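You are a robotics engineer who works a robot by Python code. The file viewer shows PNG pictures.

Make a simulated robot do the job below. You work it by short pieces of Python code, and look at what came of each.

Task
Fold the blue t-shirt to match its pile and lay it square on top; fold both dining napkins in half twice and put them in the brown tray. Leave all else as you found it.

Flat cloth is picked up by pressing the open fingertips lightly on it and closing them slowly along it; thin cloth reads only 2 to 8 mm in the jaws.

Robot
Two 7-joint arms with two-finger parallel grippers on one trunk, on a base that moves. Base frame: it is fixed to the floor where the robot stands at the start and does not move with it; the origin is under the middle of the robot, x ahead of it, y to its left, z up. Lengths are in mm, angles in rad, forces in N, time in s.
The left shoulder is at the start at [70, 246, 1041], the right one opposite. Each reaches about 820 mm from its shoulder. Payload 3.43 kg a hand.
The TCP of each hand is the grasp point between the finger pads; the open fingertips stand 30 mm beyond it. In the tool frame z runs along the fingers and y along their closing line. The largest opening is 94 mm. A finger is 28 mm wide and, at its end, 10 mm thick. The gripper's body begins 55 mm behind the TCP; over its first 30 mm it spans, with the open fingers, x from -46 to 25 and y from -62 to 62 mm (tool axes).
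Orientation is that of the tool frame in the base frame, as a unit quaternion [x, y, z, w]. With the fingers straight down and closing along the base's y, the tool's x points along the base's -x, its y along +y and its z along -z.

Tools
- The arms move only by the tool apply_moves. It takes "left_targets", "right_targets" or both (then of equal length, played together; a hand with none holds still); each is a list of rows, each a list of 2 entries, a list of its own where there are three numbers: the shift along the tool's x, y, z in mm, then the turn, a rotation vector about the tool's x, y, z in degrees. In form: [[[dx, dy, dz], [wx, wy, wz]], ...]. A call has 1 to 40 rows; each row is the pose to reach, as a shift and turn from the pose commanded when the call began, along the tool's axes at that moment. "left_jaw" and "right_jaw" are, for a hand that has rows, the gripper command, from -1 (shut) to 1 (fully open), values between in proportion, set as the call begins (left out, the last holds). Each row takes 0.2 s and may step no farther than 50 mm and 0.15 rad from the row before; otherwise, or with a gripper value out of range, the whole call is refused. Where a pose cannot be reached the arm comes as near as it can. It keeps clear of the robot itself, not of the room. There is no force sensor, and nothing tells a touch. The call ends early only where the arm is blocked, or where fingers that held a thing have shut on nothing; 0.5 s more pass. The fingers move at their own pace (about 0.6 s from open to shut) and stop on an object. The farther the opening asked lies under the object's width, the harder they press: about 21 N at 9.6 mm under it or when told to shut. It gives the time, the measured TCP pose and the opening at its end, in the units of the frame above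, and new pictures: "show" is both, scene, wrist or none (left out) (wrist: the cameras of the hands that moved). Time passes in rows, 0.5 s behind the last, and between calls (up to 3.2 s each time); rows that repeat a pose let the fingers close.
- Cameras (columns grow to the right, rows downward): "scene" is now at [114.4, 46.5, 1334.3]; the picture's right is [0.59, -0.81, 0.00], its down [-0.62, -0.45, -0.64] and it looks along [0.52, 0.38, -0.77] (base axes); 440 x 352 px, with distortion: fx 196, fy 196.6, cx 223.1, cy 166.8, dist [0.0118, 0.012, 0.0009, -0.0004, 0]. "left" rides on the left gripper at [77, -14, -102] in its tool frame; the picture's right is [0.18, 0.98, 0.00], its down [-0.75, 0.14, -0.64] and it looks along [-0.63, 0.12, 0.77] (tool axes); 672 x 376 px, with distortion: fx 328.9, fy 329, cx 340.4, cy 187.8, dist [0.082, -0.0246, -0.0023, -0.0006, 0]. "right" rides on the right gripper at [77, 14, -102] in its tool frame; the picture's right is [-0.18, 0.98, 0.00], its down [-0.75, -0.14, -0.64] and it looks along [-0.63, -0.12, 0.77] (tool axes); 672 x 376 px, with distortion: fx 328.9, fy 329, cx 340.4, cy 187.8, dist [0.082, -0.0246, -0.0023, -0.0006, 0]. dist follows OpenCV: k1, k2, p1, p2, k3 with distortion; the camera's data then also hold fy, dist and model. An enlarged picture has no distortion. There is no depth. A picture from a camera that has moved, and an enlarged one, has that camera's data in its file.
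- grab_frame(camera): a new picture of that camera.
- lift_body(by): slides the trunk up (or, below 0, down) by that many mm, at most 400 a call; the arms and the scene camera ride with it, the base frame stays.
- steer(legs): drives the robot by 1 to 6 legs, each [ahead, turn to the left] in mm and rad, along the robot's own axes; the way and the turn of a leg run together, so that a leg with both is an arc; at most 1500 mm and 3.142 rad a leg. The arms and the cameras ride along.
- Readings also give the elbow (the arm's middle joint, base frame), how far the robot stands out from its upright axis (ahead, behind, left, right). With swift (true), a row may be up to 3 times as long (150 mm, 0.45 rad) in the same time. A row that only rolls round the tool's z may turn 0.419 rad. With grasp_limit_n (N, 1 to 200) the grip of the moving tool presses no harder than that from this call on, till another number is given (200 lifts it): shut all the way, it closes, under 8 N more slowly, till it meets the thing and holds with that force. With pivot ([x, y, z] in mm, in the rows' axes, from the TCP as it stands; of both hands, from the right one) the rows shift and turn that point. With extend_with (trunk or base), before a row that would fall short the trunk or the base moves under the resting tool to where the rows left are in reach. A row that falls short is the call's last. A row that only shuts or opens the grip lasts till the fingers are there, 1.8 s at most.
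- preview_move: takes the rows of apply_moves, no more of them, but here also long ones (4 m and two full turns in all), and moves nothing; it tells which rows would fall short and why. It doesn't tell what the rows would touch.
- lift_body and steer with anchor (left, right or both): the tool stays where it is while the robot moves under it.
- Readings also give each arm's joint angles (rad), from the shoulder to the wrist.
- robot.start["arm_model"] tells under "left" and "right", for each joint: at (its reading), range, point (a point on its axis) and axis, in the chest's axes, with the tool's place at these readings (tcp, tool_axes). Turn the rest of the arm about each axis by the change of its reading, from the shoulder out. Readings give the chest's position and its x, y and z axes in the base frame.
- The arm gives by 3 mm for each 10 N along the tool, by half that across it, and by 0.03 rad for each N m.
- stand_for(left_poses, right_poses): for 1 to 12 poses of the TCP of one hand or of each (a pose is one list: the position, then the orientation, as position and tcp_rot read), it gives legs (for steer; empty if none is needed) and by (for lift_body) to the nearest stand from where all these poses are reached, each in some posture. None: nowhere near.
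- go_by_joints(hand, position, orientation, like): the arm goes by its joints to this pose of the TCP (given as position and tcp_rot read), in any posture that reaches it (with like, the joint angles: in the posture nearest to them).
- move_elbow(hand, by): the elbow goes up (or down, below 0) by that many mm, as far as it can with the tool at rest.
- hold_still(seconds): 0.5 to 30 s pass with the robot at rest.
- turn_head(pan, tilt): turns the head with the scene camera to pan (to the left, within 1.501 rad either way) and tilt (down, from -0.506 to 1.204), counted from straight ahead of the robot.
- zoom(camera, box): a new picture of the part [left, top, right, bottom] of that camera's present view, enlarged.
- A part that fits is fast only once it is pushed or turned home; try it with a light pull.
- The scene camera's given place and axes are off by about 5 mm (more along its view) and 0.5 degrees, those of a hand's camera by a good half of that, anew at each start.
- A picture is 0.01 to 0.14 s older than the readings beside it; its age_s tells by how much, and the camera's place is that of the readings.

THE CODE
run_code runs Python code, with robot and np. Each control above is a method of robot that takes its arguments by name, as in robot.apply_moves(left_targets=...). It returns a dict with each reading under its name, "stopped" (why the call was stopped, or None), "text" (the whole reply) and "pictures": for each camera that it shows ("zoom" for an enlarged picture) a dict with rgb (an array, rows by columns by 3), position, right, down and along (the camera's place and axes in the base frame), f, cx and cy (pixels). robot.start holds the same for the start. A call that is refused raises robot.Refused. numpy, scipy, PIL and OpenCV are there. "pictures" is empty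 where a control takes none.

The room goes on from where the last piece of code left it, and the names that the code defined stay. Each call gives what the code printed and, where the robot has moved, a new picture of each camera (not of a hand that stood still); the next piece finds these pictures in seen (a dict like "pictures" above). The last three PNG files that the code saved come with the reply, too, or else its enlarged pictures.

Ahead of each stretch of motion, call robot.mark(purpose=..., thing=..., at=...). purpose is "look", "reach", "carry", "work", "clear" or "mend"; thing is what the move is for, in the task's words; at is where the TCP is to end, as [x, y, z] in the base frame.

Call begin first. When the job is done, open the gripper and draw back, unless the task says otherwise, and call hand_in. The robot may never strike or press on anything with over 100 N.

Request:
begin()

```text
The code runs in /workdir/runs/start0.
clock: 0.0
left_position: [476.9, 333.3, 984.7]
left_tcp_rot: [0.0, 1.0, 0.001, 0.001]
left_width: 93.9
left_joint angles: [2.637, 0.995, 0.639, 1.796, -0.499, -1.829, 1.105]
left_elbow: [174.0, 479.0, 1180.0]
right_position: [459.1, -168.1, 995.7]
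right_tcp_rot: [0.0, 1.0, 0.0, 0.0]
right_width: 93.9
right_joint angles: [2.45, 0.707, 0.956, 1.859, 1.655, 1.737, -2.772]
right_elbow: [234.0, -416.0, 1211.0]
trunk travel left (down, up): [-621.0, 219.0]
robot x, y, heading: [0.4, -0.7, -0.0]
stands out: [540.0, 270.0, 560.0, 490.0]
chest position: [0.1, 0.1, 1040.5]
chest axes: [[1.0, 0.0, -0.0001], [0.0, 1.0, -0.0001], [0.0001, 0.0001, 1.0]]
head pan, tilt: [0.625, 0.874]
at 0 s; pictures: scene, right, left
```

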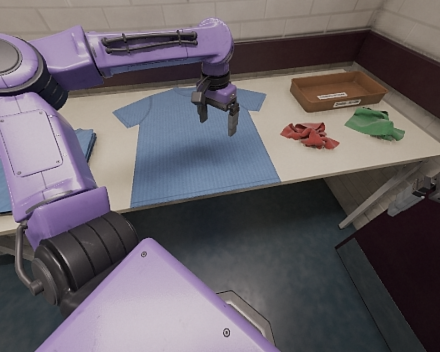

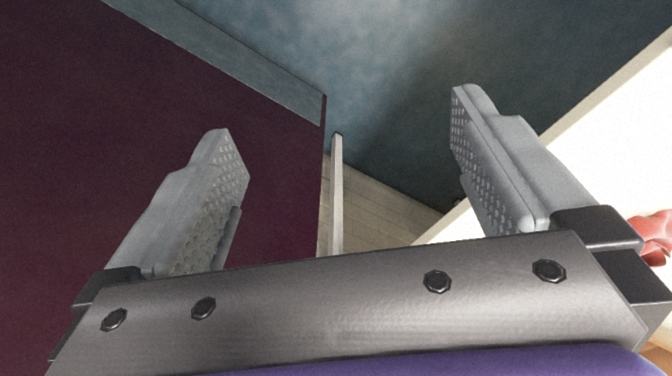

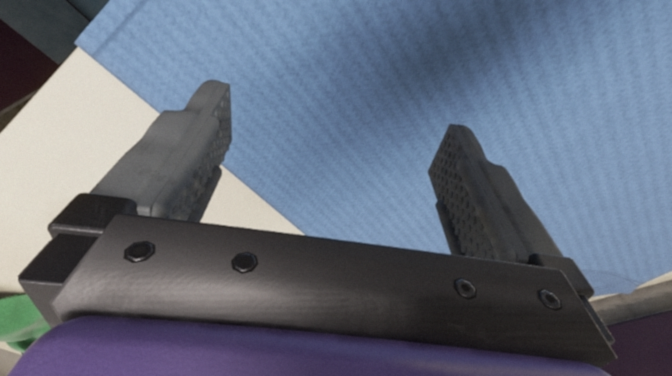

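```python
from PIL import Image
print(robot.start.keys())
print(robot.start['text'])
print(robot.start['arm_model'])
p=robot.start['pictures']['scene']
print({k:v for k,v in p.items() if k!='rgb'})
z=robot.zoom(camera='scene',box=[0,60,300,260])
z2=robot.zoom(camera='scene',box=[260,50,440,190])
z3=robot.zoom(camera='scene',box=[0,110,140,230])
print({k:v for k,v in z['pictures']['zoom'].items() if k!='rgb'}, z['pictures']['zoom']['rgb'].shape)
```

```text
dict_keys(['stopped', 'text', 'clock', 'left_position', 'left_tcp_rot', 'left_width', 'left_joint angles', 'left_elbow', 'right_position', 'right_tcp_rot', 'right_width', 'right_joint angles', 'right_elbow', 'trunk travel left (down, up)', 'robot x, y, heading', 'stands out', 'chest position', 'chest axes', 'head pan, tilt', 'pictures', 'arm_model'])
clock: 0.0
left_position: [476.9, 333.3, 984.7]
left_tcp_rot: [0.0, 1.0, 0.001, 0.001]
left_width: 93.9
left_joint angles: [2.637, 0.995, 0.639, 1.796, -0.499, -1.829, 1.105]
left_elbow: [174.0, 479.0, 1180.0]
right_position: [459.1, -168.1, 995.7]
right_tcp_rot: [0.0, 1.0, 0.0, 0.0]
right_width: 93.9
right_joint angles: [2.45, 0.707, 0.956, 1.859, 1.655, 1.737, -2.772]
right_elbow: [234.0, -416.0, 1211.0]
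trunk travel left (down, up): [-621.0, 219.0]
robot x, y, heading: [0.4, -0.7, -0.0]
stands out: [540.0, 270.0, 560.0, 490.0]
chest position: [0.1, 0.1, 1040.5]
chest axes: [[1.0, 0.0, -0.0001], [0.0, 1.0, -0.0001], [0.0001, 0.0001, 1.0]]
head pan, tilt: [0.625, 0.874]
{'left': {'at': [2.63667, 0.99431, 0.63914, 1.79559, -0.49951, -1.82893, 1.10549], 'range': [[-1.15192, 2.96706], [-0.40143, 2.56563], [-2.56563, 2.56563], [0.03491, 2.51327], [-2.86234, 2.86234], [-2.86234, 2.86234], [-3.00197, 3.00197]], 'point': [[69.9, 177.0, 0.1], [69.9, 246.2, 0.1], [92.8, 319.0, 41.6], [174.2, 479.3, 139.7], [280.3, 447.4, 147.6], [476.3, 332.8, 134.4], [476.4, 332.9, 79.4]], 'axis': [[0.0, -1.0, -0.0001], [-0.8753, 0.0, 0.4837], [-0.2637, -0.8383, -0.4772], [0.1967, 0.4376, -0.8774], [-0.8618, 0.5039, 0.0581], [-0.7745, -0.3895, 0.4984], [-0.0016, -0.0014, 1.0]], 'slides': [False, False, False, False, False, False, False], 'tcp': [476.6, 333.1, -55.6], 'tool_axes': [[-1.0, -0.0003, -0.0016], [-0.0003, 1.0, 0.0014], [0.0016, 0.0014, -1.0]]}, 'right': {'at': [2.44992, 0.70633, 0.95574, 1.85825, 1.65405, 1.7359, -2.77088], 'range': [[-1.15192, 2.96706], [-0.40143, 2.56563], [-2.56563, 2.56563], [0.03491, 2.51327], [-2.86234, 2.86234], [-2.86234, 2.86234], [-3.00197, 3.00197]], 'point': [[69.9, -177.2, 0.1], [69.9, -246.4, 0.1], [112.0, -302.8, 51.0], [233.5, -415.9, 170.9], [319.5, -345.6, 174.3], [458.9, -168.3, 145.4], [458.9, -168.3, 90.4]], 'axis': [[0.0, -1.0, -0.0001], [0.7703, 0.0001, -0.6377], [0.4851, -0.6491, 0.586], [-0.3904, 0.4388, 0.8093], [0.6129, 0.7799, -0.1273], [-0.3144, 0.8068, -0.5002], [-0.0004, -0.0002, -1.0]], 'slides': [False, False, False, False, False, False, False], 'tcp': [458.8, -168.3, -44.6], 'tool_axes': [[-1.0, -0.0006, 0.0004], [-0.0006, 1.0, -0.0002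], [-0.0004, -0.0002, -1.0]]}}
{'position': array([ 114.4,   46.5, 1334.3]), 'right': array([ 0.5854, -0.8108,  0.    ]), 'down': array([-0.6225, -0.4494, -0.6407]), 'along': array([ 0.5195,  0.3751, -0.7678]), 'f': 196.0, 'cx': 223.1, 'cy': 166.8, 'fy': 196.6, 'dist': array([ 0.0118,  0.012 ,  0.0009, -0.0004,  0.    ]), 'model': 'radial', 'age_s': 0.082}
{'position': array([ 114.4,   46.5, 1334.3]), 'right': array([ 0.5854, -0.8108,  0.    ]), 'down': array([-0.6225, -0.4494, -0.6407]), 'along': array([ 0.5195,  0.3751, -0.7678]), 'f': 294.6, 'cx': 324.5, 'cy': 185.5, 'age_s': 0.082} (351, 440, 3)
at 0 s; pictures: 002_zoom.png, 003_zoom.png, 004_zoom.png
```

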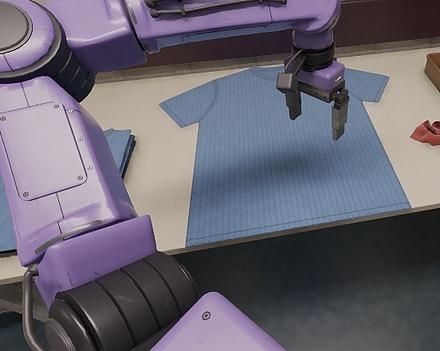

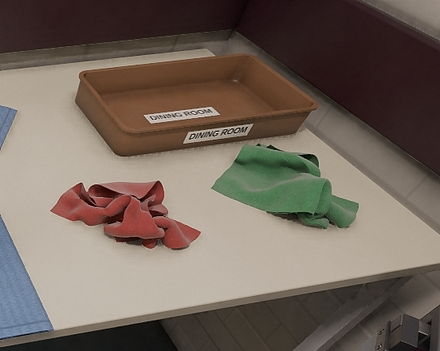

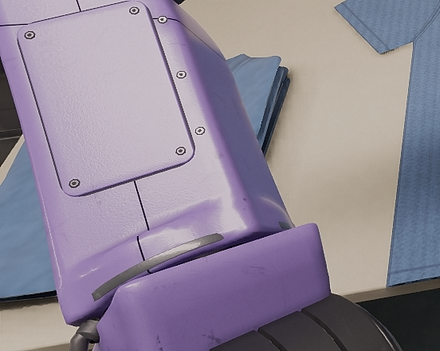

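```python
import cv2
from scipy.spatial.transform import Rotation as R
np.set_printoptions(precision=1,suppress=True,linewidth=160)
def ray(p,u,v):
    fy=p.get('fy',p['f'])
    K=np.array([[p['f'],0,p['cx']],[0,fy,p['cy']],[0,0,1.]])
    if 'dist' in p and p['dist'] is not None:
        xy=cv2.undistortPoints(np.array([[[u,v]]],float),K,np.array(p['dist'],float))[0,0]
    else: xy=[(u-p['cx'])/p['f'],(v-p['cy'])/fy]
    d=xy[0]*np.array(p['right'])+xy[1]*np.array(p['down'])+np.array(p['along'])
    return np.array(p['position'],float),d/np.linalg.norm(d)
def hit(p,u,v,z):
    o,d=ray(p,u,v); return o+d*(z-o[2])/d[2]
def proj(p,P):
    P=np.atleast_2d(np.array(P,float))-p['position']
    c=np.stack([P@p['right'],P@p['down'],P@p['along']],1)
    x=c[:,0]/c[:,2];y=c[:,1]/c[:,2]
    if 'dist' in p and p['dist'] is not None:
        k1,k2,p1,p2,k3=p['dist'];r2=x*x+y*y
        f=1+k1*r2+k2*r2*r2+k3*r2**3
        x,y=x*f+2*p1*x*y+p2*(r2+2*x*x),y*f+p1*(r2+2*y*y)+2*p2*x*y
    return np.stack([x*p['f']+p['cx'],y*p.get('fy',p['f'])+p['cy']],1)
def tri(*obs):
    A=np.zeros((3,3));b=np.zeros(3);rs=[]
    for p,u,v in obs:
        o,d=ray(p,u,v);M=np.eye(3)-np.outer(d,d);A+=M;b+=M@o;rs.append((M,o))
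    X=np.linalg.solve(A,b)
    return X,[round(float(np.linalg.norm(M@(X-o))),1) for M,o in rs]
S0=robot.start['pictures']
za=robot.zoom(camera='scene',box=[250,150,320,206])['pictures']['zoom']
zb=robot.zoom(camera='left',box=[30,10,170,90])['pictures']['zoom']
print(tri((S0['scene'],281,182),(S0['left'],76,45)))
print(za['rgb'].shape,zb['rgb'].shape)
```

```text
(array([538.8, 115.4, 788.3]), [5.0, 5.0])
(351, 440, 3) (378, 672, 3)
at 0 s; pictures: 005_zoom.png, 006_zoom.png
```

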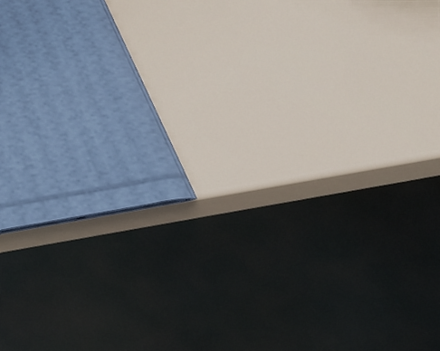

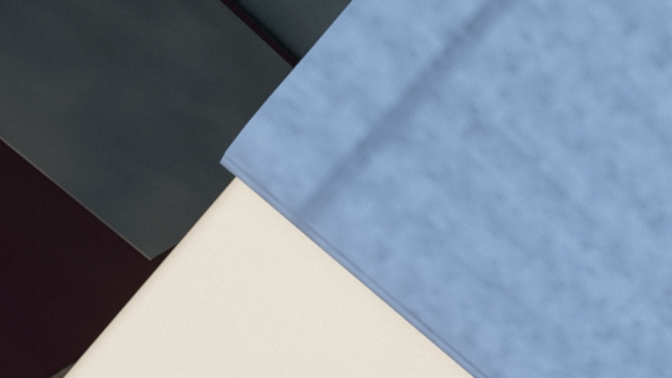

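```python
print(tri((za,196,199),(zb,220,162)))
def ortho(p,z,x0,x1,y0,y1,s=1.0,T=None):
    # image: up = +x, left = +y  (in frame T: local->base)
    xs=np.arange(x1,x0,-s);ys=np.arange(y1,y0,-s)
    X,Y=np.meshgrid(xs,ys,indexing='ij')
    P=np.stack([X.ravel(),Y.ravel(),np.full(X.size,z)],1)
    if T is not None: P=T(P)
    uv=proj(p,P)
    dep=(P-p['position'])@p['along']
    uv[dep<=10]=-100
    uv=uv.reshape(X.shape+(2,)).astype(np.float32)
    return cv2.remap(np.ascontiguousarray(p['rgb']),uv[...,0],uv[...,1],cv2.INTER_CUBIC)
im=ortho(S0['scene'],785,-200,1400,-600,1400,2)
Image.fromarray(im).save('o.png')
for uv in [(281,182),(131,209),(0,232),(439,155),(112,112),(127,127),(267,93),(260,111),(184,87),(357,67)]:
    print(uv,hit(S0['scene'],*uv,785))
```

```text
(array([537.3, 115.4, 790.5]), [5.7, 5.7])
(281, 182) [547.4 114.5 785. ]
(131, 209) [183.  446.3 785. ]
(0, 232) [-67.  680.2 785. ]
(439, 155) [1005.4 -305.   785. ]
(112, 112) [451.8 936.6 785. ]
(127, 127) [423.6 787.7 785. ]
(267, 93) [1034.5  423.6  785. ]
(260, 111) [870.1 374.6 785. ]
(184, 87) [822.6 823.  785. ]
(357, 67) [1624.4  112.4  785. ]
at 0 s; pictures: o.png
```

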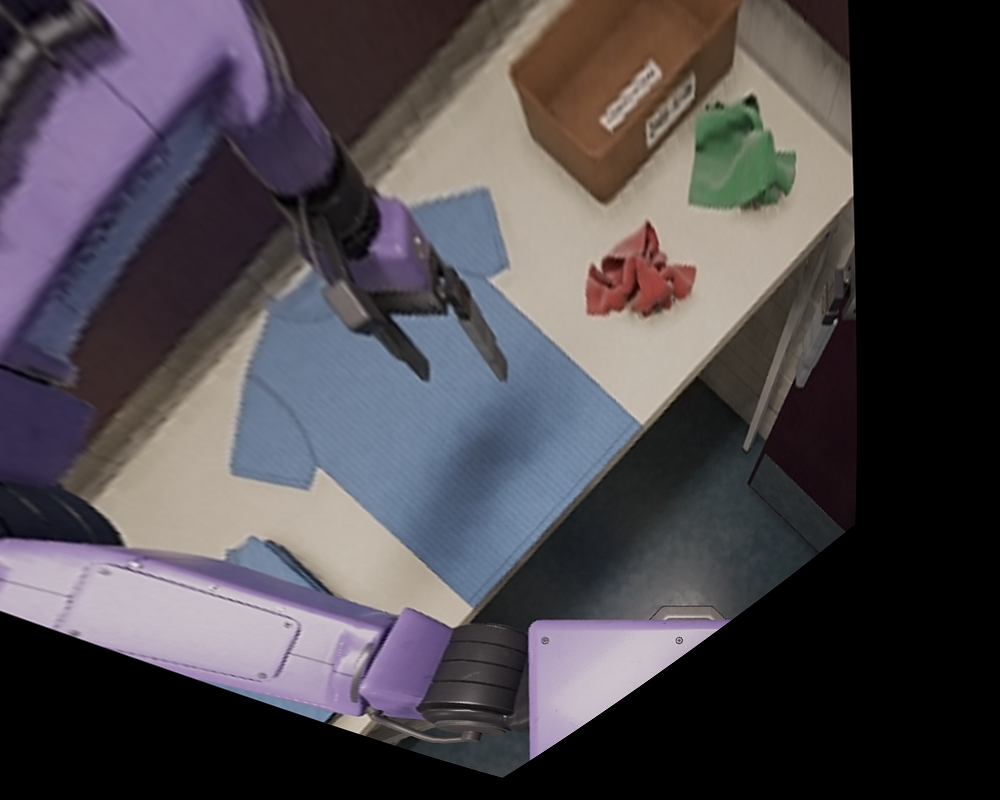

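```python
robot.mark(purpose='look',thing='room to the right of the table',at=[459,-168,996])
r=robot.turn_head(pan=-0.55,tilt=0.75)
SR=r['pictures']['scene']
Image.fromarray(SR['rgb']).resize((880,704),Image.LANCZOS).save('a.png')
```

```text
at 2 s; pictures: scene, a.png
```

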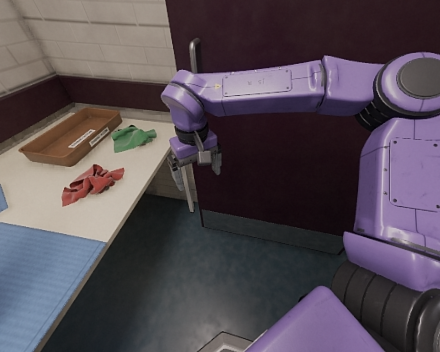

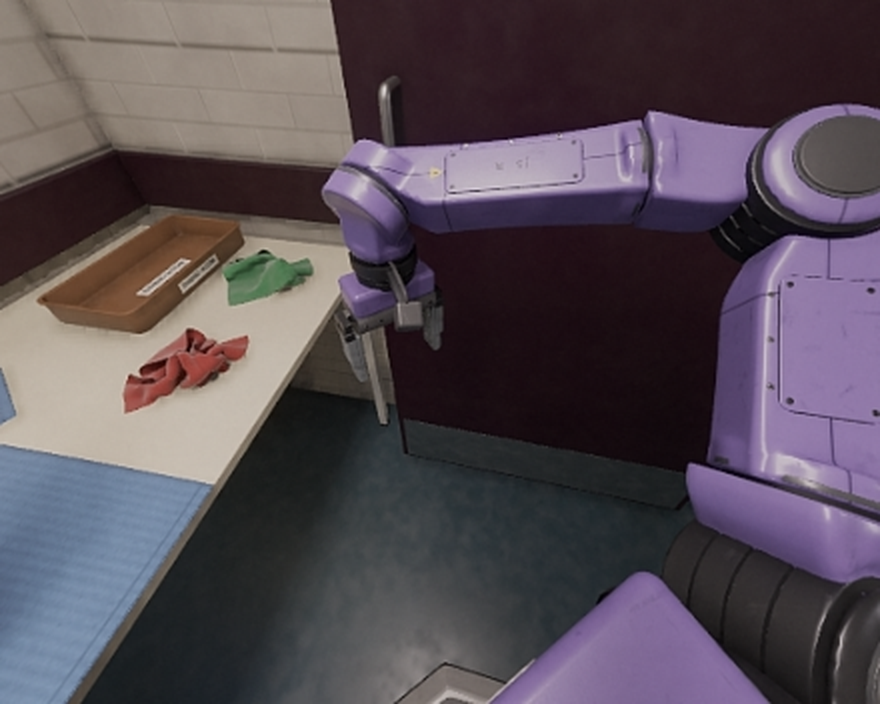

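```python
th=np.radians(47.4)
def toT(P):
    P=np.array(P,float);c,s=np.cos(th),np.sin(th)
    return np.stack([c*P[...,0]+s*P[...,1],-s*P[...,0]+c*P[...,1],P[...,2]],-1)
def fromT(P):
    P=np.array(P,float);c,s=np.cos(th),np.sin(th)
    return np.stack([c*P[...,0]-s*P[...,1],s*P[...,0]+c*P[...,1],P[...,2]],-1)
for uv in [(203,227),(339,254),(192,212)]:
    P=hit(SR,*uv,0);print(uv,P,toT(P))
print(toT(hit(S0['scene'],336,248,0)),toT(hit(S0['scene'],341,226,0)))
print(tri((SR,203,227),(S0['scene'],336,248)))
for uv in [(107,243),(34,351),(170,148)]:
    P=hit(SR,*uv,788);print(uv,P,toT(P))
a=ortho(S0['scene'],788,200,1300,-1300,1100,2,fromT)
b=ortho(SR,788,200,1300,-1300,1100,2,fromT)
Image.fromarray(np.vstack([a,b])).save('o.png')
```

```text
(203, 227) [ 867.4 -320.8    0. ] [ 351.  -855.6    0. ]
(339, 254) [  210.3 -1018.5     0. ] [-607.4 -844.2    0. ]
(192, 212) [1032.5 -305.8    0. ] [ 473.7 -967.     0. ]
[ 378.1 -862.6    0. ] [ 506.1 -981.5   -0. ]
(array([ 948.2, -341.6, -121.8]), [12.9, 12.9])
(107, 243) [532.8 103.  788. ] [ 436.5 -322.4  788. ]
(34, 351) [368.1 254.4 788. ] [436.4 -98.8 788. ]
(170, 148) [ 871.7 -212.6  788. ] [ 433.5 -785.6  788. ]
at 2 s; pictures: o.png
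```

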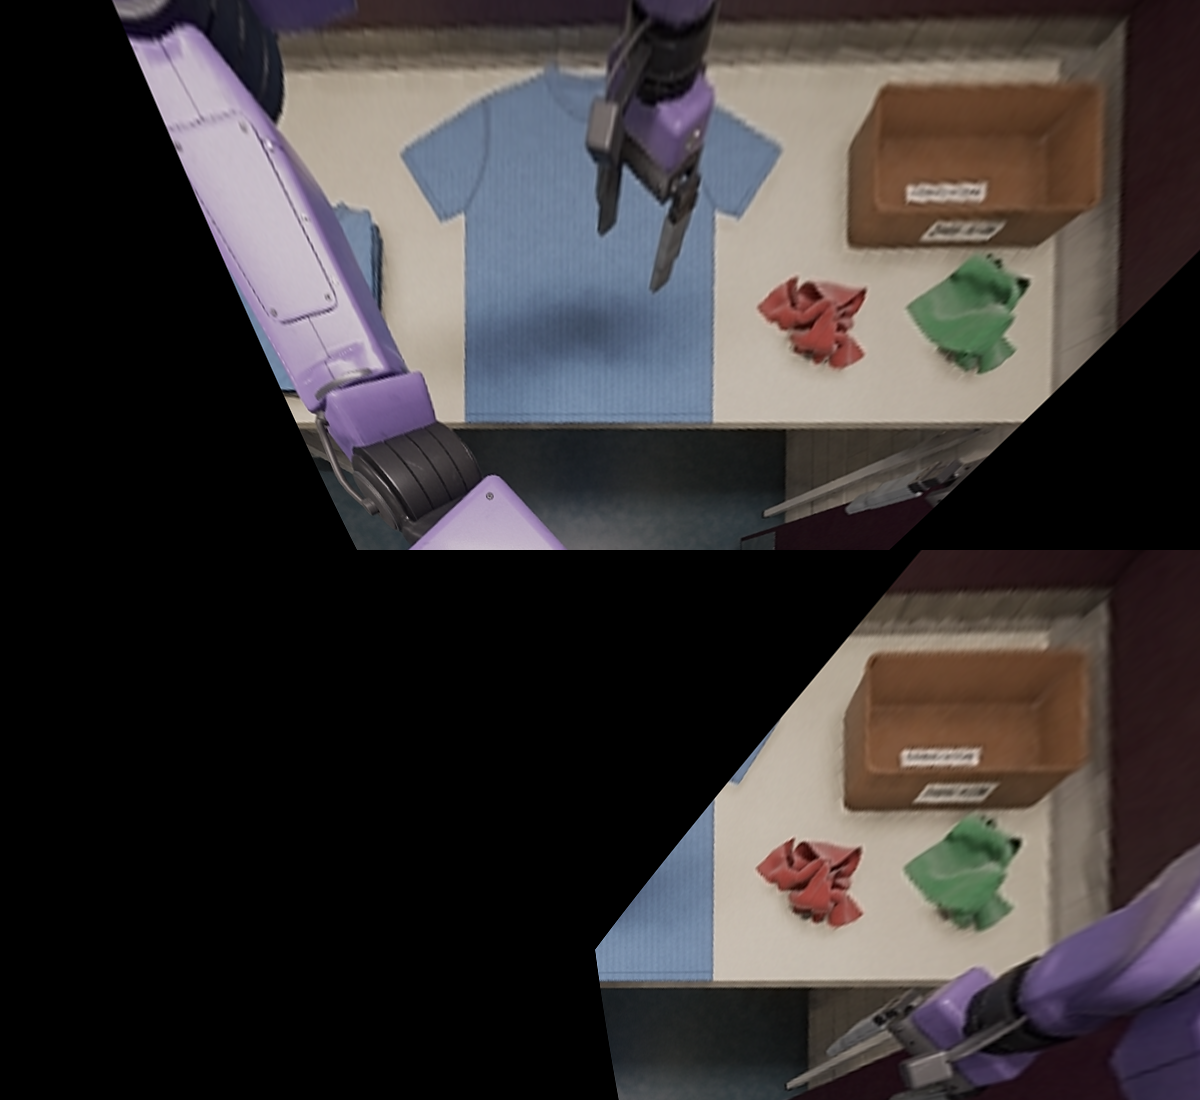

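```python
robot.mark(purpose='reach',thing='blue t-shirt',at=list(fromT([170+477,-75+333,985]).round()))
r=robot.steer(legs=[[190,0.827]])
print(r['text'])
r=robot.turn_head(pan=0.3,tilt=0.9)
S1=r['pictures']['scene']
a=ortho(S1,788,300,1300,-1100,1100,2,fromT)
Image.fromarray(a).save('o.png')
```

```text
clock: 4.7
left_position: [261.2, 648.6, 984.4]
left_tcp_rot: [-0.394, 0.919, 0.001, 0.0]
left_width: 93.9
left_joint angles: [2.637, 0.991, 0.639, 1.796, -0.499, -1.827, 1.105]
left_elbow: [-53.0, 530.0, 1181.0]
right_position: [611.5, 290.2, 995.8]
right_tcp_rot: [-0.394, 0.919, 0.0, -0.001]
right_width: 93.9
right_joint angles: [2.449, 0.705, 0.956, 1.857, 1.655, 1.737, -2.772]
right_elbow: [635.0, -44.0, 1211.0]
trunk travel left (down, up): [-621.0, 219.0]
robot x, y, heading: [174.9, 70.5, 0.809]
stands out: [540.0, 270.0, 560.0, 490.0]
chest position: [172.7, 73.9, 1040.5]
chest axes: [[0.6903, 0.7235, -0.0003], [-0.7235, 0.6903, -0.0004], [-0.0001, 0.0005, 1.0]]
head pan, tilt: [-0.548, 0.749]
at 6 s; pictures: scene, right, left, o.png
```

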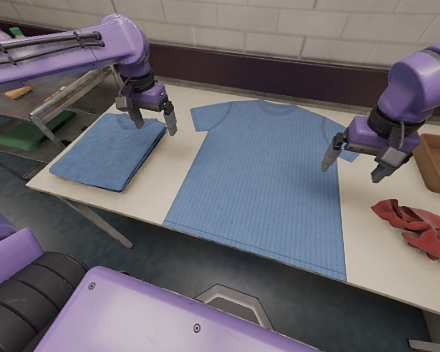

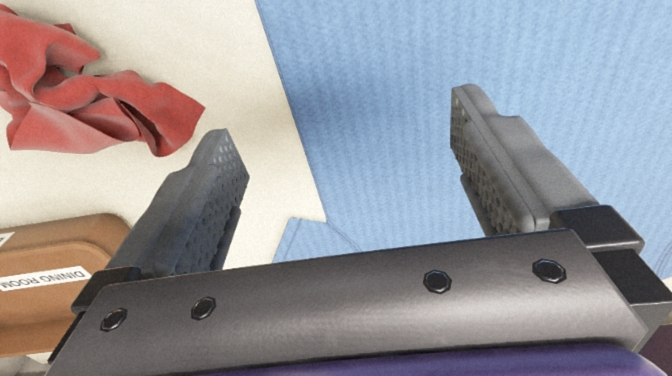

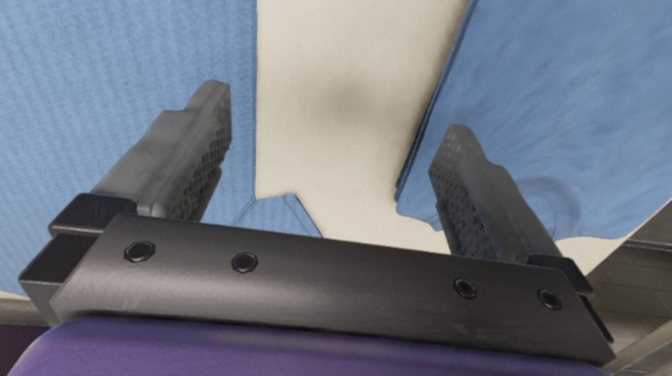

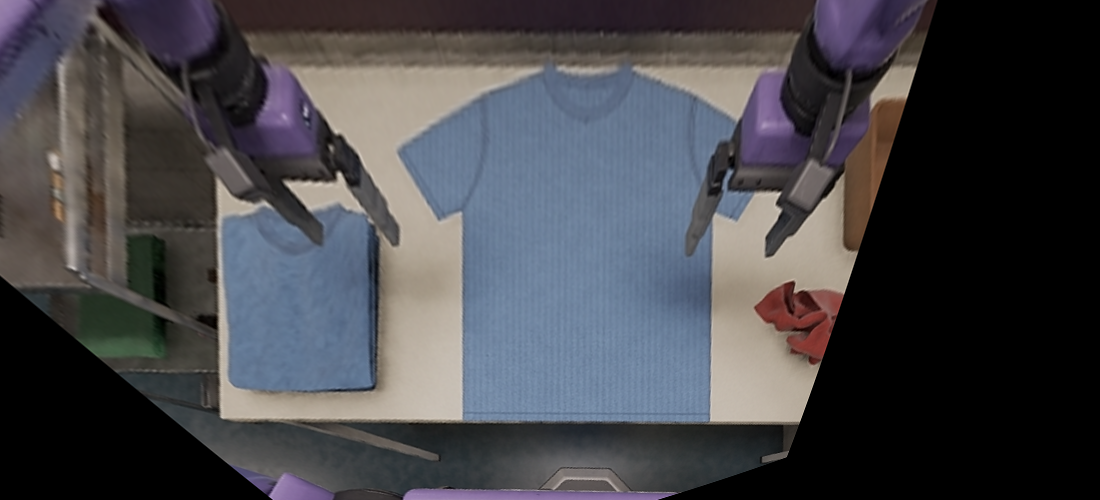

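```python
S1L=robot.grab_frame(camera='left')['pictures']['left'];S1R=robot.grab_frame(camera='right')['pictures']['right']
def zm(cam,box): return robot.zoom(camera=cam,box=[int(b) for b in box])['pictures']['zoom']
def sv(p,n,s=2): 
    a=p['rgb'] if isinstance(p,dict) else p
    Image.fromarray(a).resize((int(a.shape[1]*s),int(a.shape[0]*s)),Image.LANCZOS).save(n)
zp=zm('scene',[40,100,175,208]);sv(zp,'a.png')
zq=zm('scene',[85,140,160,200]);sv(zq,'b.png')
zr=zm('left',[370,0,672,260]);sv(zr,'c.png',1.5)
```

```text
at 6 s; pictures: a.png, b.png, c.png
```

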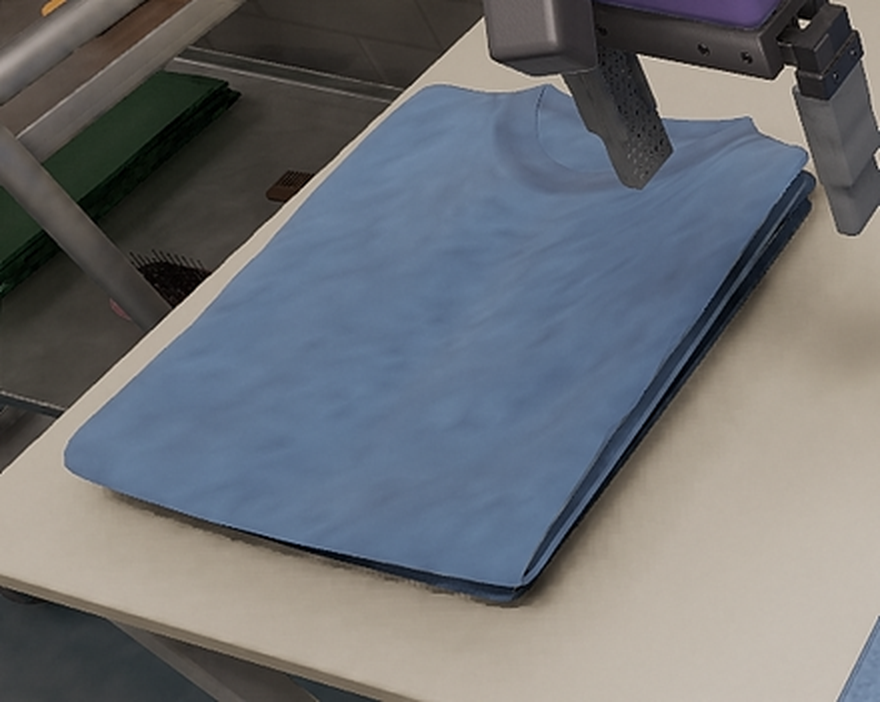

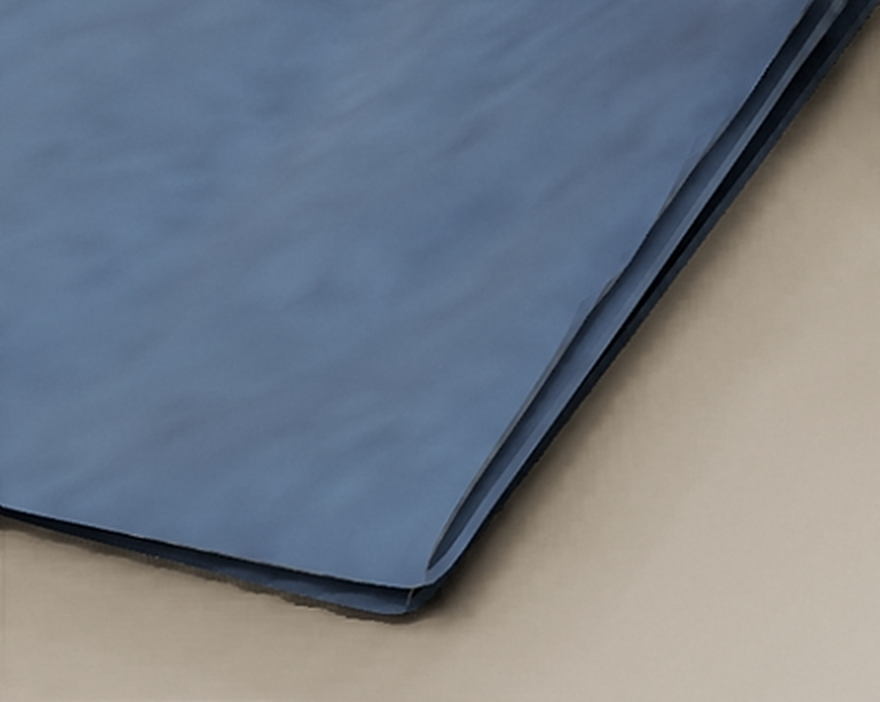

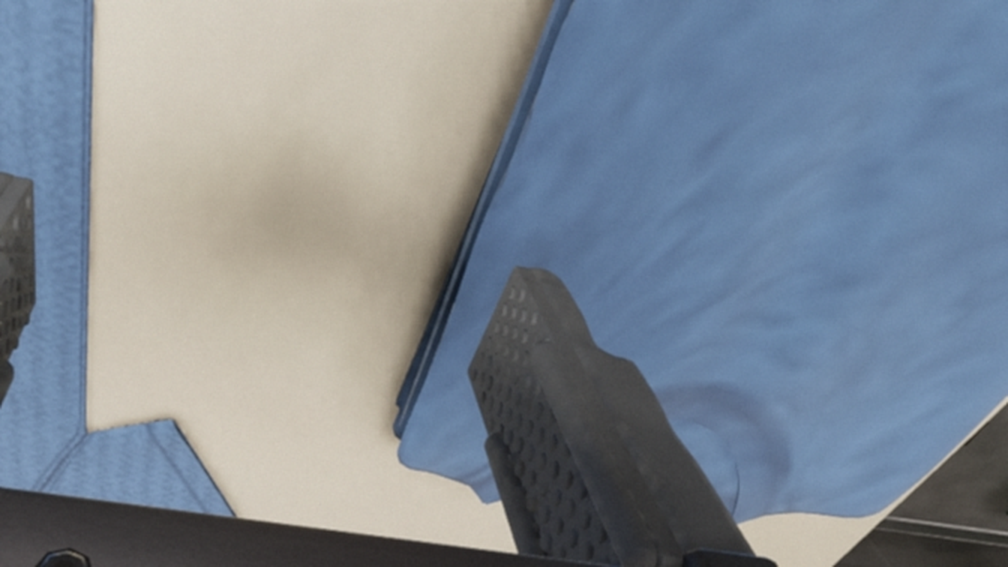

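```python
zc=zm('scene',[245,85,315,141]);sv(zc,'a.png')
zd=zm('scene',[95,100,165,156]);sv(zd,'b.png')
ze=zm('scene',[160,85,380,261]);sv(ze,'c.png')
```

```text
at 6 s; pictures: a.png, b.png, c.png
```

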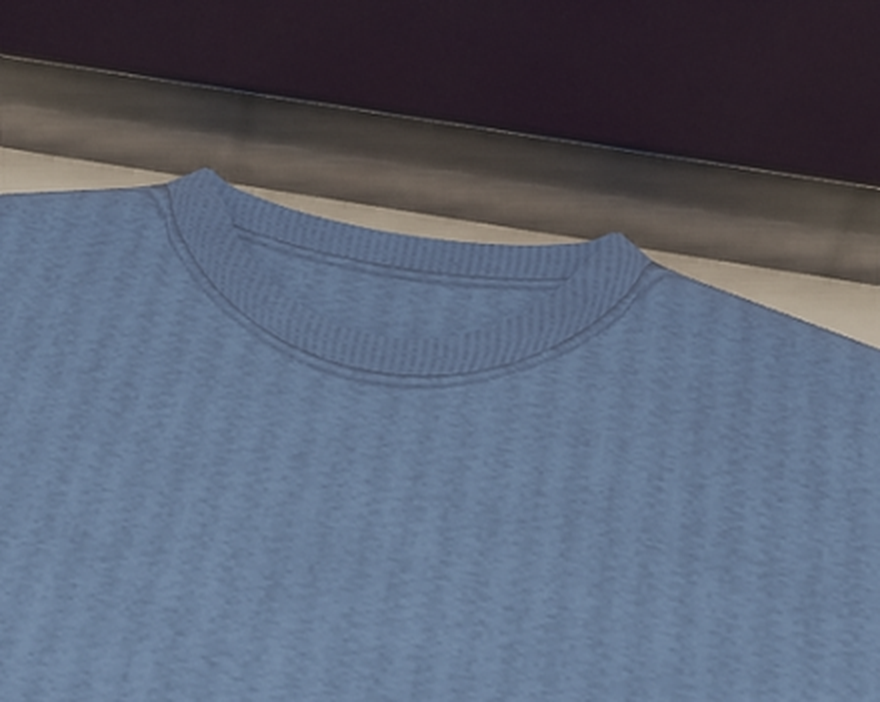

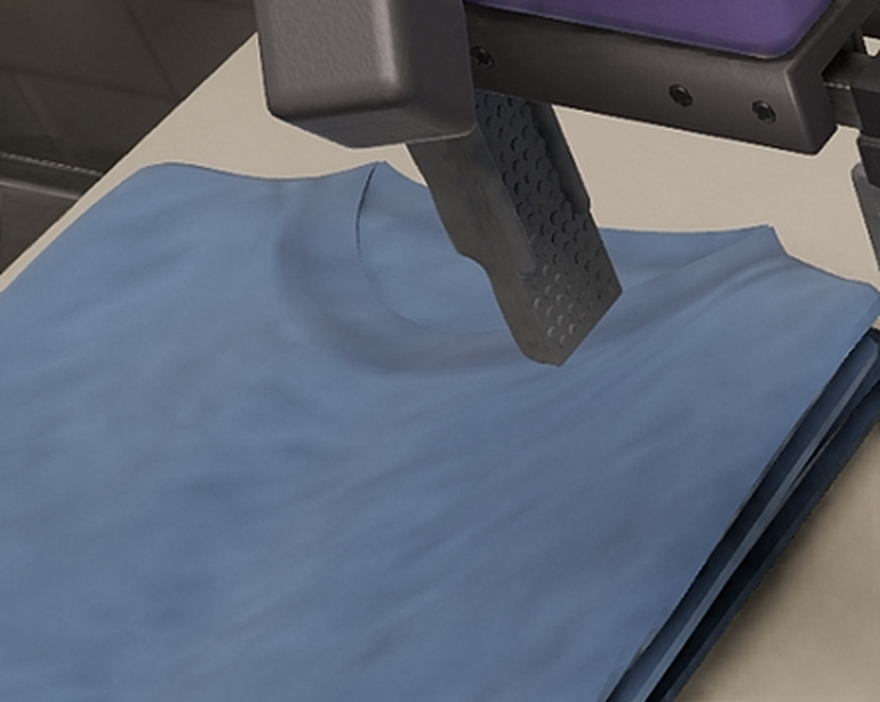

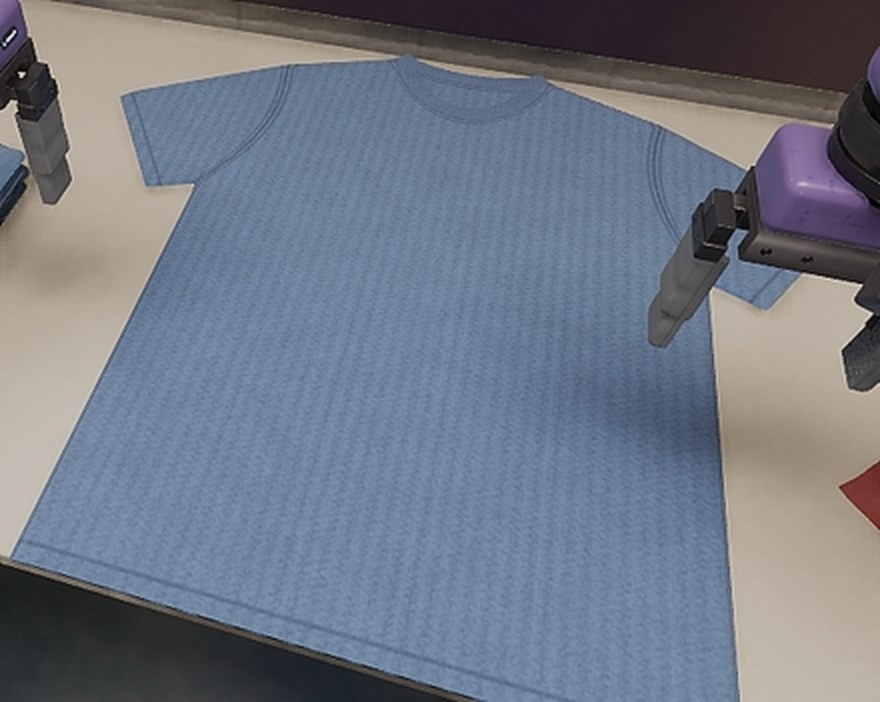

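```python
import os
print(os.cpu_count())
try:
    import numba; print('numba')
except Exception as e: print(e)
Z={}
Z['sL']=zm('scene',[170,95,240,151]);Z['sR']=zm('scene',[315,120,385,176]);Z['sN']=zm('scene',[360,180,430,236])
Z['lL']=zm('left',[220,160,360,240]);Z['rR']=zm('right',[240,190,380,270]);Z['rN']=zm('right',[90,75,230,155])
Z['sH1']=zm('scene',[130,195,200,251]);Z['sH2']=zm('scene',[310,250,380,306])
def grid(ims,cols):
    h=max(i.shape[0] for i in ims);w=max(i.shape[1] for i in ims)
    rows=(len(ims)+cols-1)//cols
    G=np.zeros((h*rows,w*cols,3),np.uint8)
    for k,i in enumerate(ims): G[(k//cols)*h:(k//cols)*h+i.shape[0],(k%cols)*w:(k%cols)*w+i.shape[1]]=i
    return G
sv(grid([Z[k]['rgb'] for k in ['sL','sR','sN','sH1','sH2']],3),'a.png',1)
sv(grid([Z[k]['rgb'] for k in ['lL','rR','rN']],2),'b.png',1)
print([(k,Z[k]['rgb'].shape) for k in Z])
```

```text
2
No module named 'numba'
[('sL', (351, 440, 3)), ('sR', (351, 440, 3)), ('sN', (351, 440, 3)), ('lL', (378, 672, 3)), ('rR', (378, 672, 3)), ('rN', (378, 672, 3)), ('sH1', (351, 440, 3)), ('sH2', (351, 440, 3))]
at 6 s; pictures: a.png, b.png
```

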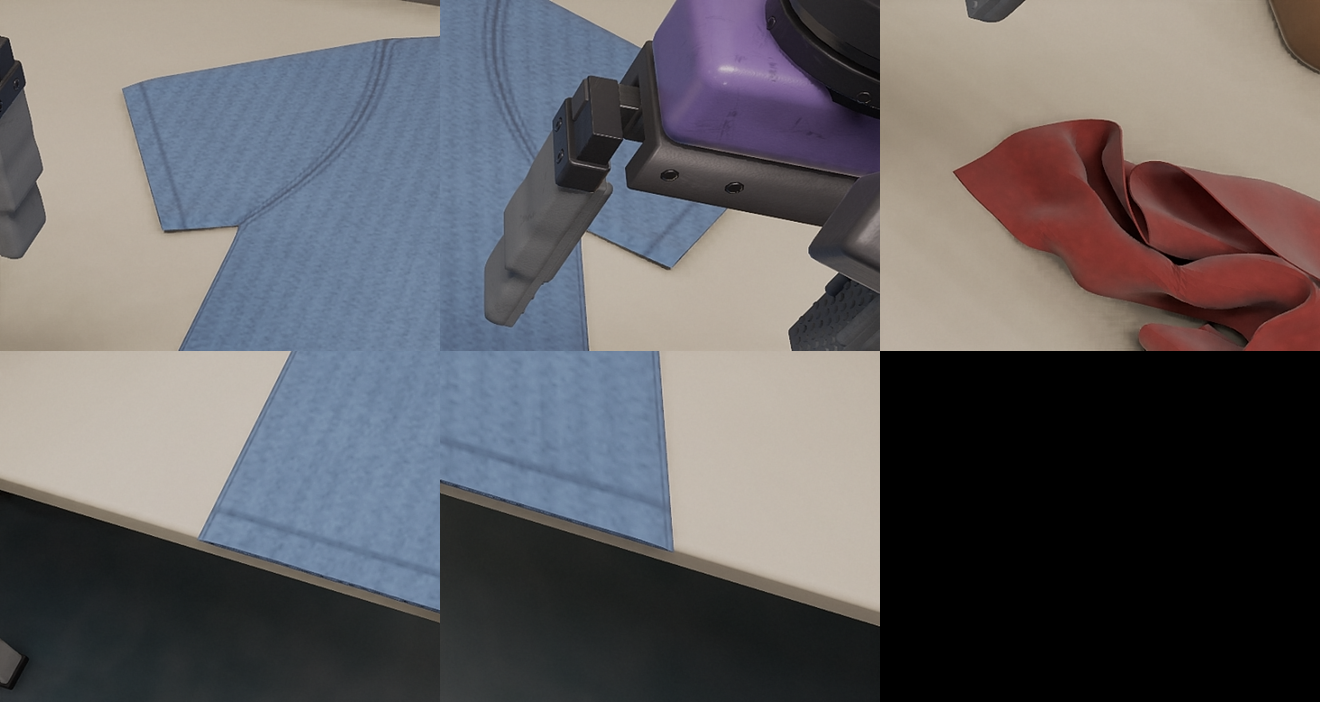

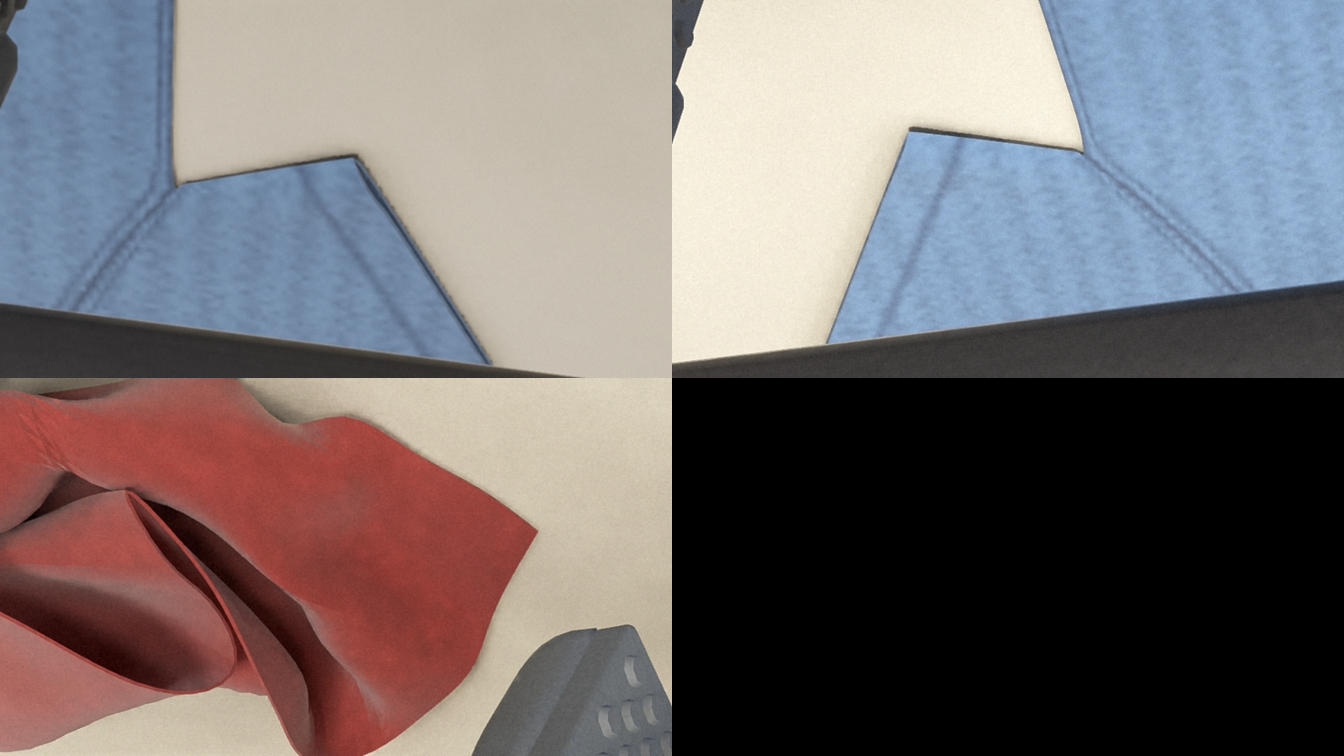

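```python
from scipy.optimize import least_squares
z0=z['pictures']['zoom'];z20=z2['pictures']['zoom']
CAL={'scene':np.zeros(6),'left':np.zeros(6),'right':np.zeros(6)}
def corr(p,c):
    M=np.stack([p['right'],p['down'],p['along']],1)
    U,_,Vt=np.linalg.svd(M);M=U@Vt
    M2=M@R.from_rotvec(c[3:]).as_matrix()
    q=dict(p);q['position']=p['position']+M@c[:3];q['right'],q['down'],q['along']=M2.T
    return q
OBS=[ # name, cam, pic, u, v, sigma px
('sl','scene',Z['sL'],163,230,1.5),('sl','left',Z['lL'],355,158,2),('sl','scene',z0,182,126,1),
('al','scene',Z['sL'],240,226,1.5),('al','left',Z['lL'],177,186,2),('al','scene',z0,198,121,1),
('sr','scene',Z['sR'],231,267,1.5),('sr','right',Z['rR'],238,131,2),('sr','scene',z0,381,102,1),
('rc','scene',Z['sN'],73,172,1.5),('rc','right',Z['rN'],538,153,2),('rc','scene',z20,50,210,1),
('hl','scene',Z['sH1'],198,188,1.5),('hl','scene',z0,186,247,1),
('hr','scene',Z['sH2'],233,199,1.5),('hr','scene',za,196,199,1.5),('hr','left',zb,220,162,2),('hr','scene',SR,107,242,1),
('st','scene',Z['sL'],122,89,1.5),('st','scene',z0,159,104,1)]
FLAT={'sl':3,'al':3,'sr':3,'hl':3,'hr':3,'st':3}
def BA(OBS,FLAT,zt=None):
    names=sorted({o[0] for o in OBS})
    X0=[tri(*[(o[2],o[3],o[4]) for o in OBS if o[0]==n])[0] for n in names]
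    def f(x):
        C={'scene':x[:6],'left':x[6:12],'right':x[12:18]};zt_=x[18];X=dict(zip(names,x[19:].reshape(-1,3)))
        r=[]
        for n,c,p,u,v,s in OBS: r+=list((proj(corr(p,C[c]),X[n])[0]-[u,v])/s)
        r+=list(C['scene']/[4,4,6,.007,.007,.007])
        for c in('left','right'): r+=list(C[c]/[2,2,3,.004,.004,.004])
        for n in FLAT: r.append((X[n][2]-zt_-FLAT[n])/1.0)
        if zt is not None: r.append((zt_-zt)/0.7)
        return np.array(r)
    s=least_squares(f,np.r_[np.zeros(18),785,np.ravel(X0)],x_scale='jac')
    cov=np.linalg.inv(s.jac.T@s.jac)
    return {'scene':s.x[:6],'left':s.x[6:12],'right':s.x[12:18]},s.x[18],dict(zip(names,s.x[19:].reshape(-1,3))),s,np.sqrt(np.diag(cov))
CAL,zt,X,s,sd=BA(OBS,FLAT)
print('zt',zt,sd[18]);print(s.fun[:2*len(OBS)])
for c in CAL: print(c,CAL[c][:3],np.degrees(CAL[c][3:]).round(2).tolist())
for n in X: print(n,toT(X[n]))
```

```text
zt 780.242354931056 3.477628135753908
[ 0.8 -0.1  0.3 -0.  -0.2  1.4 -0.5 -0.5 -0.2 -0.   0.6  0.6 -0.3  0.3 -0.6  0.3 -2.4  0.6  0.6 -0.4  0.5 -0.2  0.6  0.5  0.1  0.2 -0.6 -0.4 -0.7  0.5  0.5
 -0.8 -0.   0.1 -0.4 -0.5  0.2  0.1 -0.7 -0.1]
scene [-4.3  2.5 -1.6] [-0.61, -0.17, 0.13]
left [ 0.3  0.7 -0.2] [-0.04, 0.03, -0.05]
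right [0.3 0.  0.9] [-0.08, -0.04, 0.15]
al [864. 178. 783.]
hl [449.4 178.4 783.2]
hr [ 447.  -317.1  783. ]
rc [ 676.8 -405.1  780.8]
sl [845.8 223.6 783.7]
sr [ 844.4 -368.9  783.4]
st [979.5 307.2 783.2]
at 6 s; pictures: none, as the robot has not moved
```

```python
ZT=780.
def C_(p,cam='scene'): return corr(p,CAL[cam])
def H(p,u,v,z=None,cam='scene'): return toT(hit(C_(p,cam),u,v,ZT+3 if z is None else z))
print('collar tips',H(zc,208/2,168/2),H(zc,615/2,233/2),'table far',H(zc,0,147/2,ZT),H(zc,439,285/2,ZT))
print('shoulder seam',H(Z['sL'],385,40))
print('table front',H(Z['sH1'],0,127,ZT),H(Z['sH2'],439,258,ZT))
print('table corner',H(S1,26,184,ZT))
# pile top corner far-right, seen from scene and left
print(tri((C_(zp),806/2,158/2),(C_(zr,'left'),402/1.5,462/1.5)))
print(tri((C_(zp),749/2,117/2),(C_(zr,'left'),485/1.5,502/1.5)))
for zz in (800,810,820):
    print(zz,[H(zp,u/2,v/2,zz) for u,v in [(64,465),(522,585),(806,158),(435,85),(545,85),(749,117)]])
print('pile bottom',H(zp,515/2,602/2,ZT+3),H(zp,812/2,208/2,ZT+3))
sv(S1,'a.png',2)
zh=zm('scene',[180,270,280,350]);sv(zh,'b.png',1.5)
```

```text
collar tips [1154.2    3.4  783. ] [1153.5 -150.   783. ] table far [1151.    84.3  780. ] [1151.5 -245.7  780. ]
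shoulder seam [1091.3  138.2  783. ]
table front [451.6 284.5 780. ] [ 448.9 -391.8  780. ]
table corner [458.6 670.  780. ]
(array([305.6, 841.9, 812.5]), [2.5, 2.5])
(array([283.4, 899.7, 809.2]), [0.7, 0.7])
800 [array([509.9, 615.7, 800. ]), array([512.2, 344.6, 800. ]), array([835.9, 353.9, 800. ]), array([835.9, 627.2, 800. ]), array([856., 556., 800.]), array([862.9, 408.1, 800. ])]
810 [array([505.9, 603.1, 810. ]), array([508.1, 337.1, 810. ]), array([825.7, 346.2, 810. ]), array([825.7, 614.4, 810. ]), array([845.4, 544.5, 810. ]), array([852.2, 399.4, 810. ])]
820 [array([501.8, 590.5, 820. ]), array([503.9, 329.6, 820. ]), array([815.5, 338.5, 820. ]), array([815.5, 601.6, 820. ]), array([834.8, 533.1, 820. ]), array([841.4, 390.8, 820. ])]
pile bottom [509.8 355.  783. ] [810.6 341.6 783. ]
at 6 s; pictures: a.png, b.png
```

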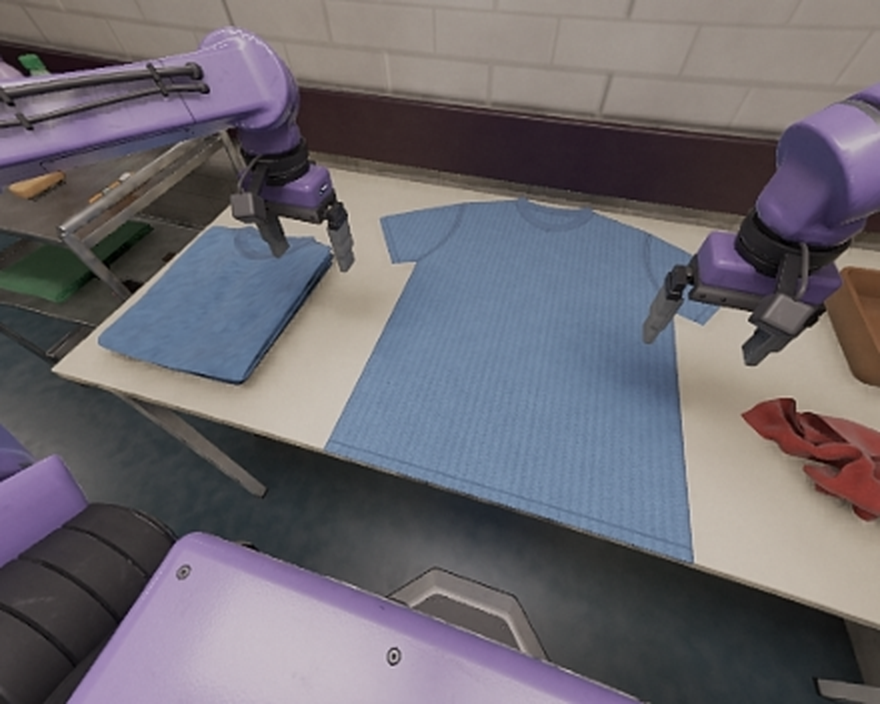

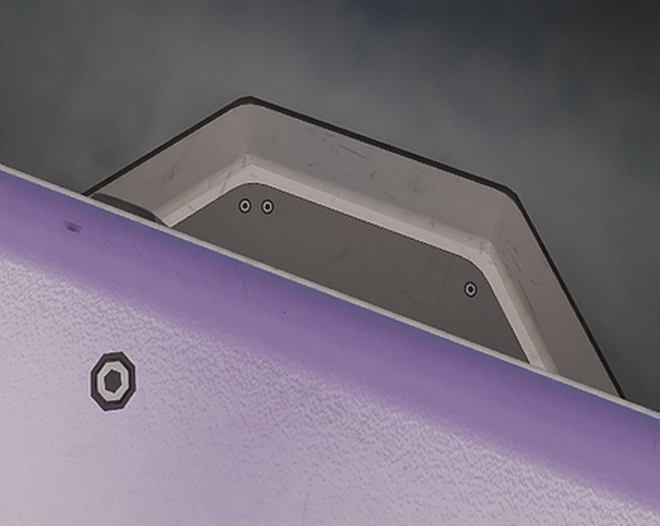

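```python
def inrobot(p,xy,h):
    Rz=R.from_euler('z',-h).as_matrix();q=dict(p)
    q['position']=Rz@(p['position']-[xy[0],xy[1],0])
    for k in('right','down','along'): q[k]=Rz@p[k]
    return q
A=inrobot(C_(S0['scene']),(0.1,0.1),0);B=inrobot(C_(S1),(172.7,73.9),0.809);Cc=inrobot(C_(SR),(0.1,0.1),0)
print(A['position'],B['position'],Cc['position'])
print('screw',tri((A,144,254),(B,91.5,286)),tri((A,226,332),(B,197,328)))
print('chest corner',tri((A,149,238),(B,97,266)))
print('nose',tri((A,231,291),(B,217.5,284.5),(Cc,222,332)))
for zz in (100,200,300,400): print(zz,hit(B,217.5,284.5,zz),hit(B,258,299,zz),hit(Cc,222,332,zz))
for zz in (1080,1100,1120,1140): print(zz,hit(B,97,266,zz),hit(B,320,350,zz),hit(Cc,324,287,zz))
print(toT([172.7,73.9,0]))
```

```text
[ 109.4   48.2 1333.9] [ 120.2   25.9 1332.1] [ 122.9  -39.4 1344. ]
screw (array([ 109.5,  147.9, 1124. ]), [0.3, 0.3]) (array([ 109.5,   46.2, 1118.5]), [0.3, 0.3])
chest corner (array([ 124.7,  167.4, 1102.7]), [0.5, 0.5])
nose (array([  46. ,   -0.6, 1971.9]), [21.9, 14.6, 10.4])
100 [257.1 104.4 100. ] [ 258.5 -116.6  100. ] [ 255.9 -109.3  100. ]
200 [246.  98. 200.] [ 247.3 -105.   200. ] [ 245.2 -103.7  200. ]
300 [234.9  91.7 300. ] [236.1 -93.5 300. ] [234.5 -98.1 300. ]
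400 [223.8  85.3 400. ] [224.8 -81.9 400. ] [223.8 -92.5 400. ]
1080 [ 125.6  181.7 1080. ] [ 128.1  -65.  1080. ] [ 123.3 -177.9 1080. ]
1100 [ 125.2  169.3 1100. ] [ 127.5  -57.8 1100. ] [ 123.3 -167.4 1100. ]
1120 [ 124.8  157.  1120. ] [ 126.9  -50.5 1120. ] [ 123.3 -157.  1120. ]
1140 [ 124.3  144.6 1140. ] [ 126.3  -43.3 1140. ] [ 123.3 -146.5 1140. ]
[171.3 -77.1   0. ]
at 6 s; pictures: none, as the robot has not moved
```

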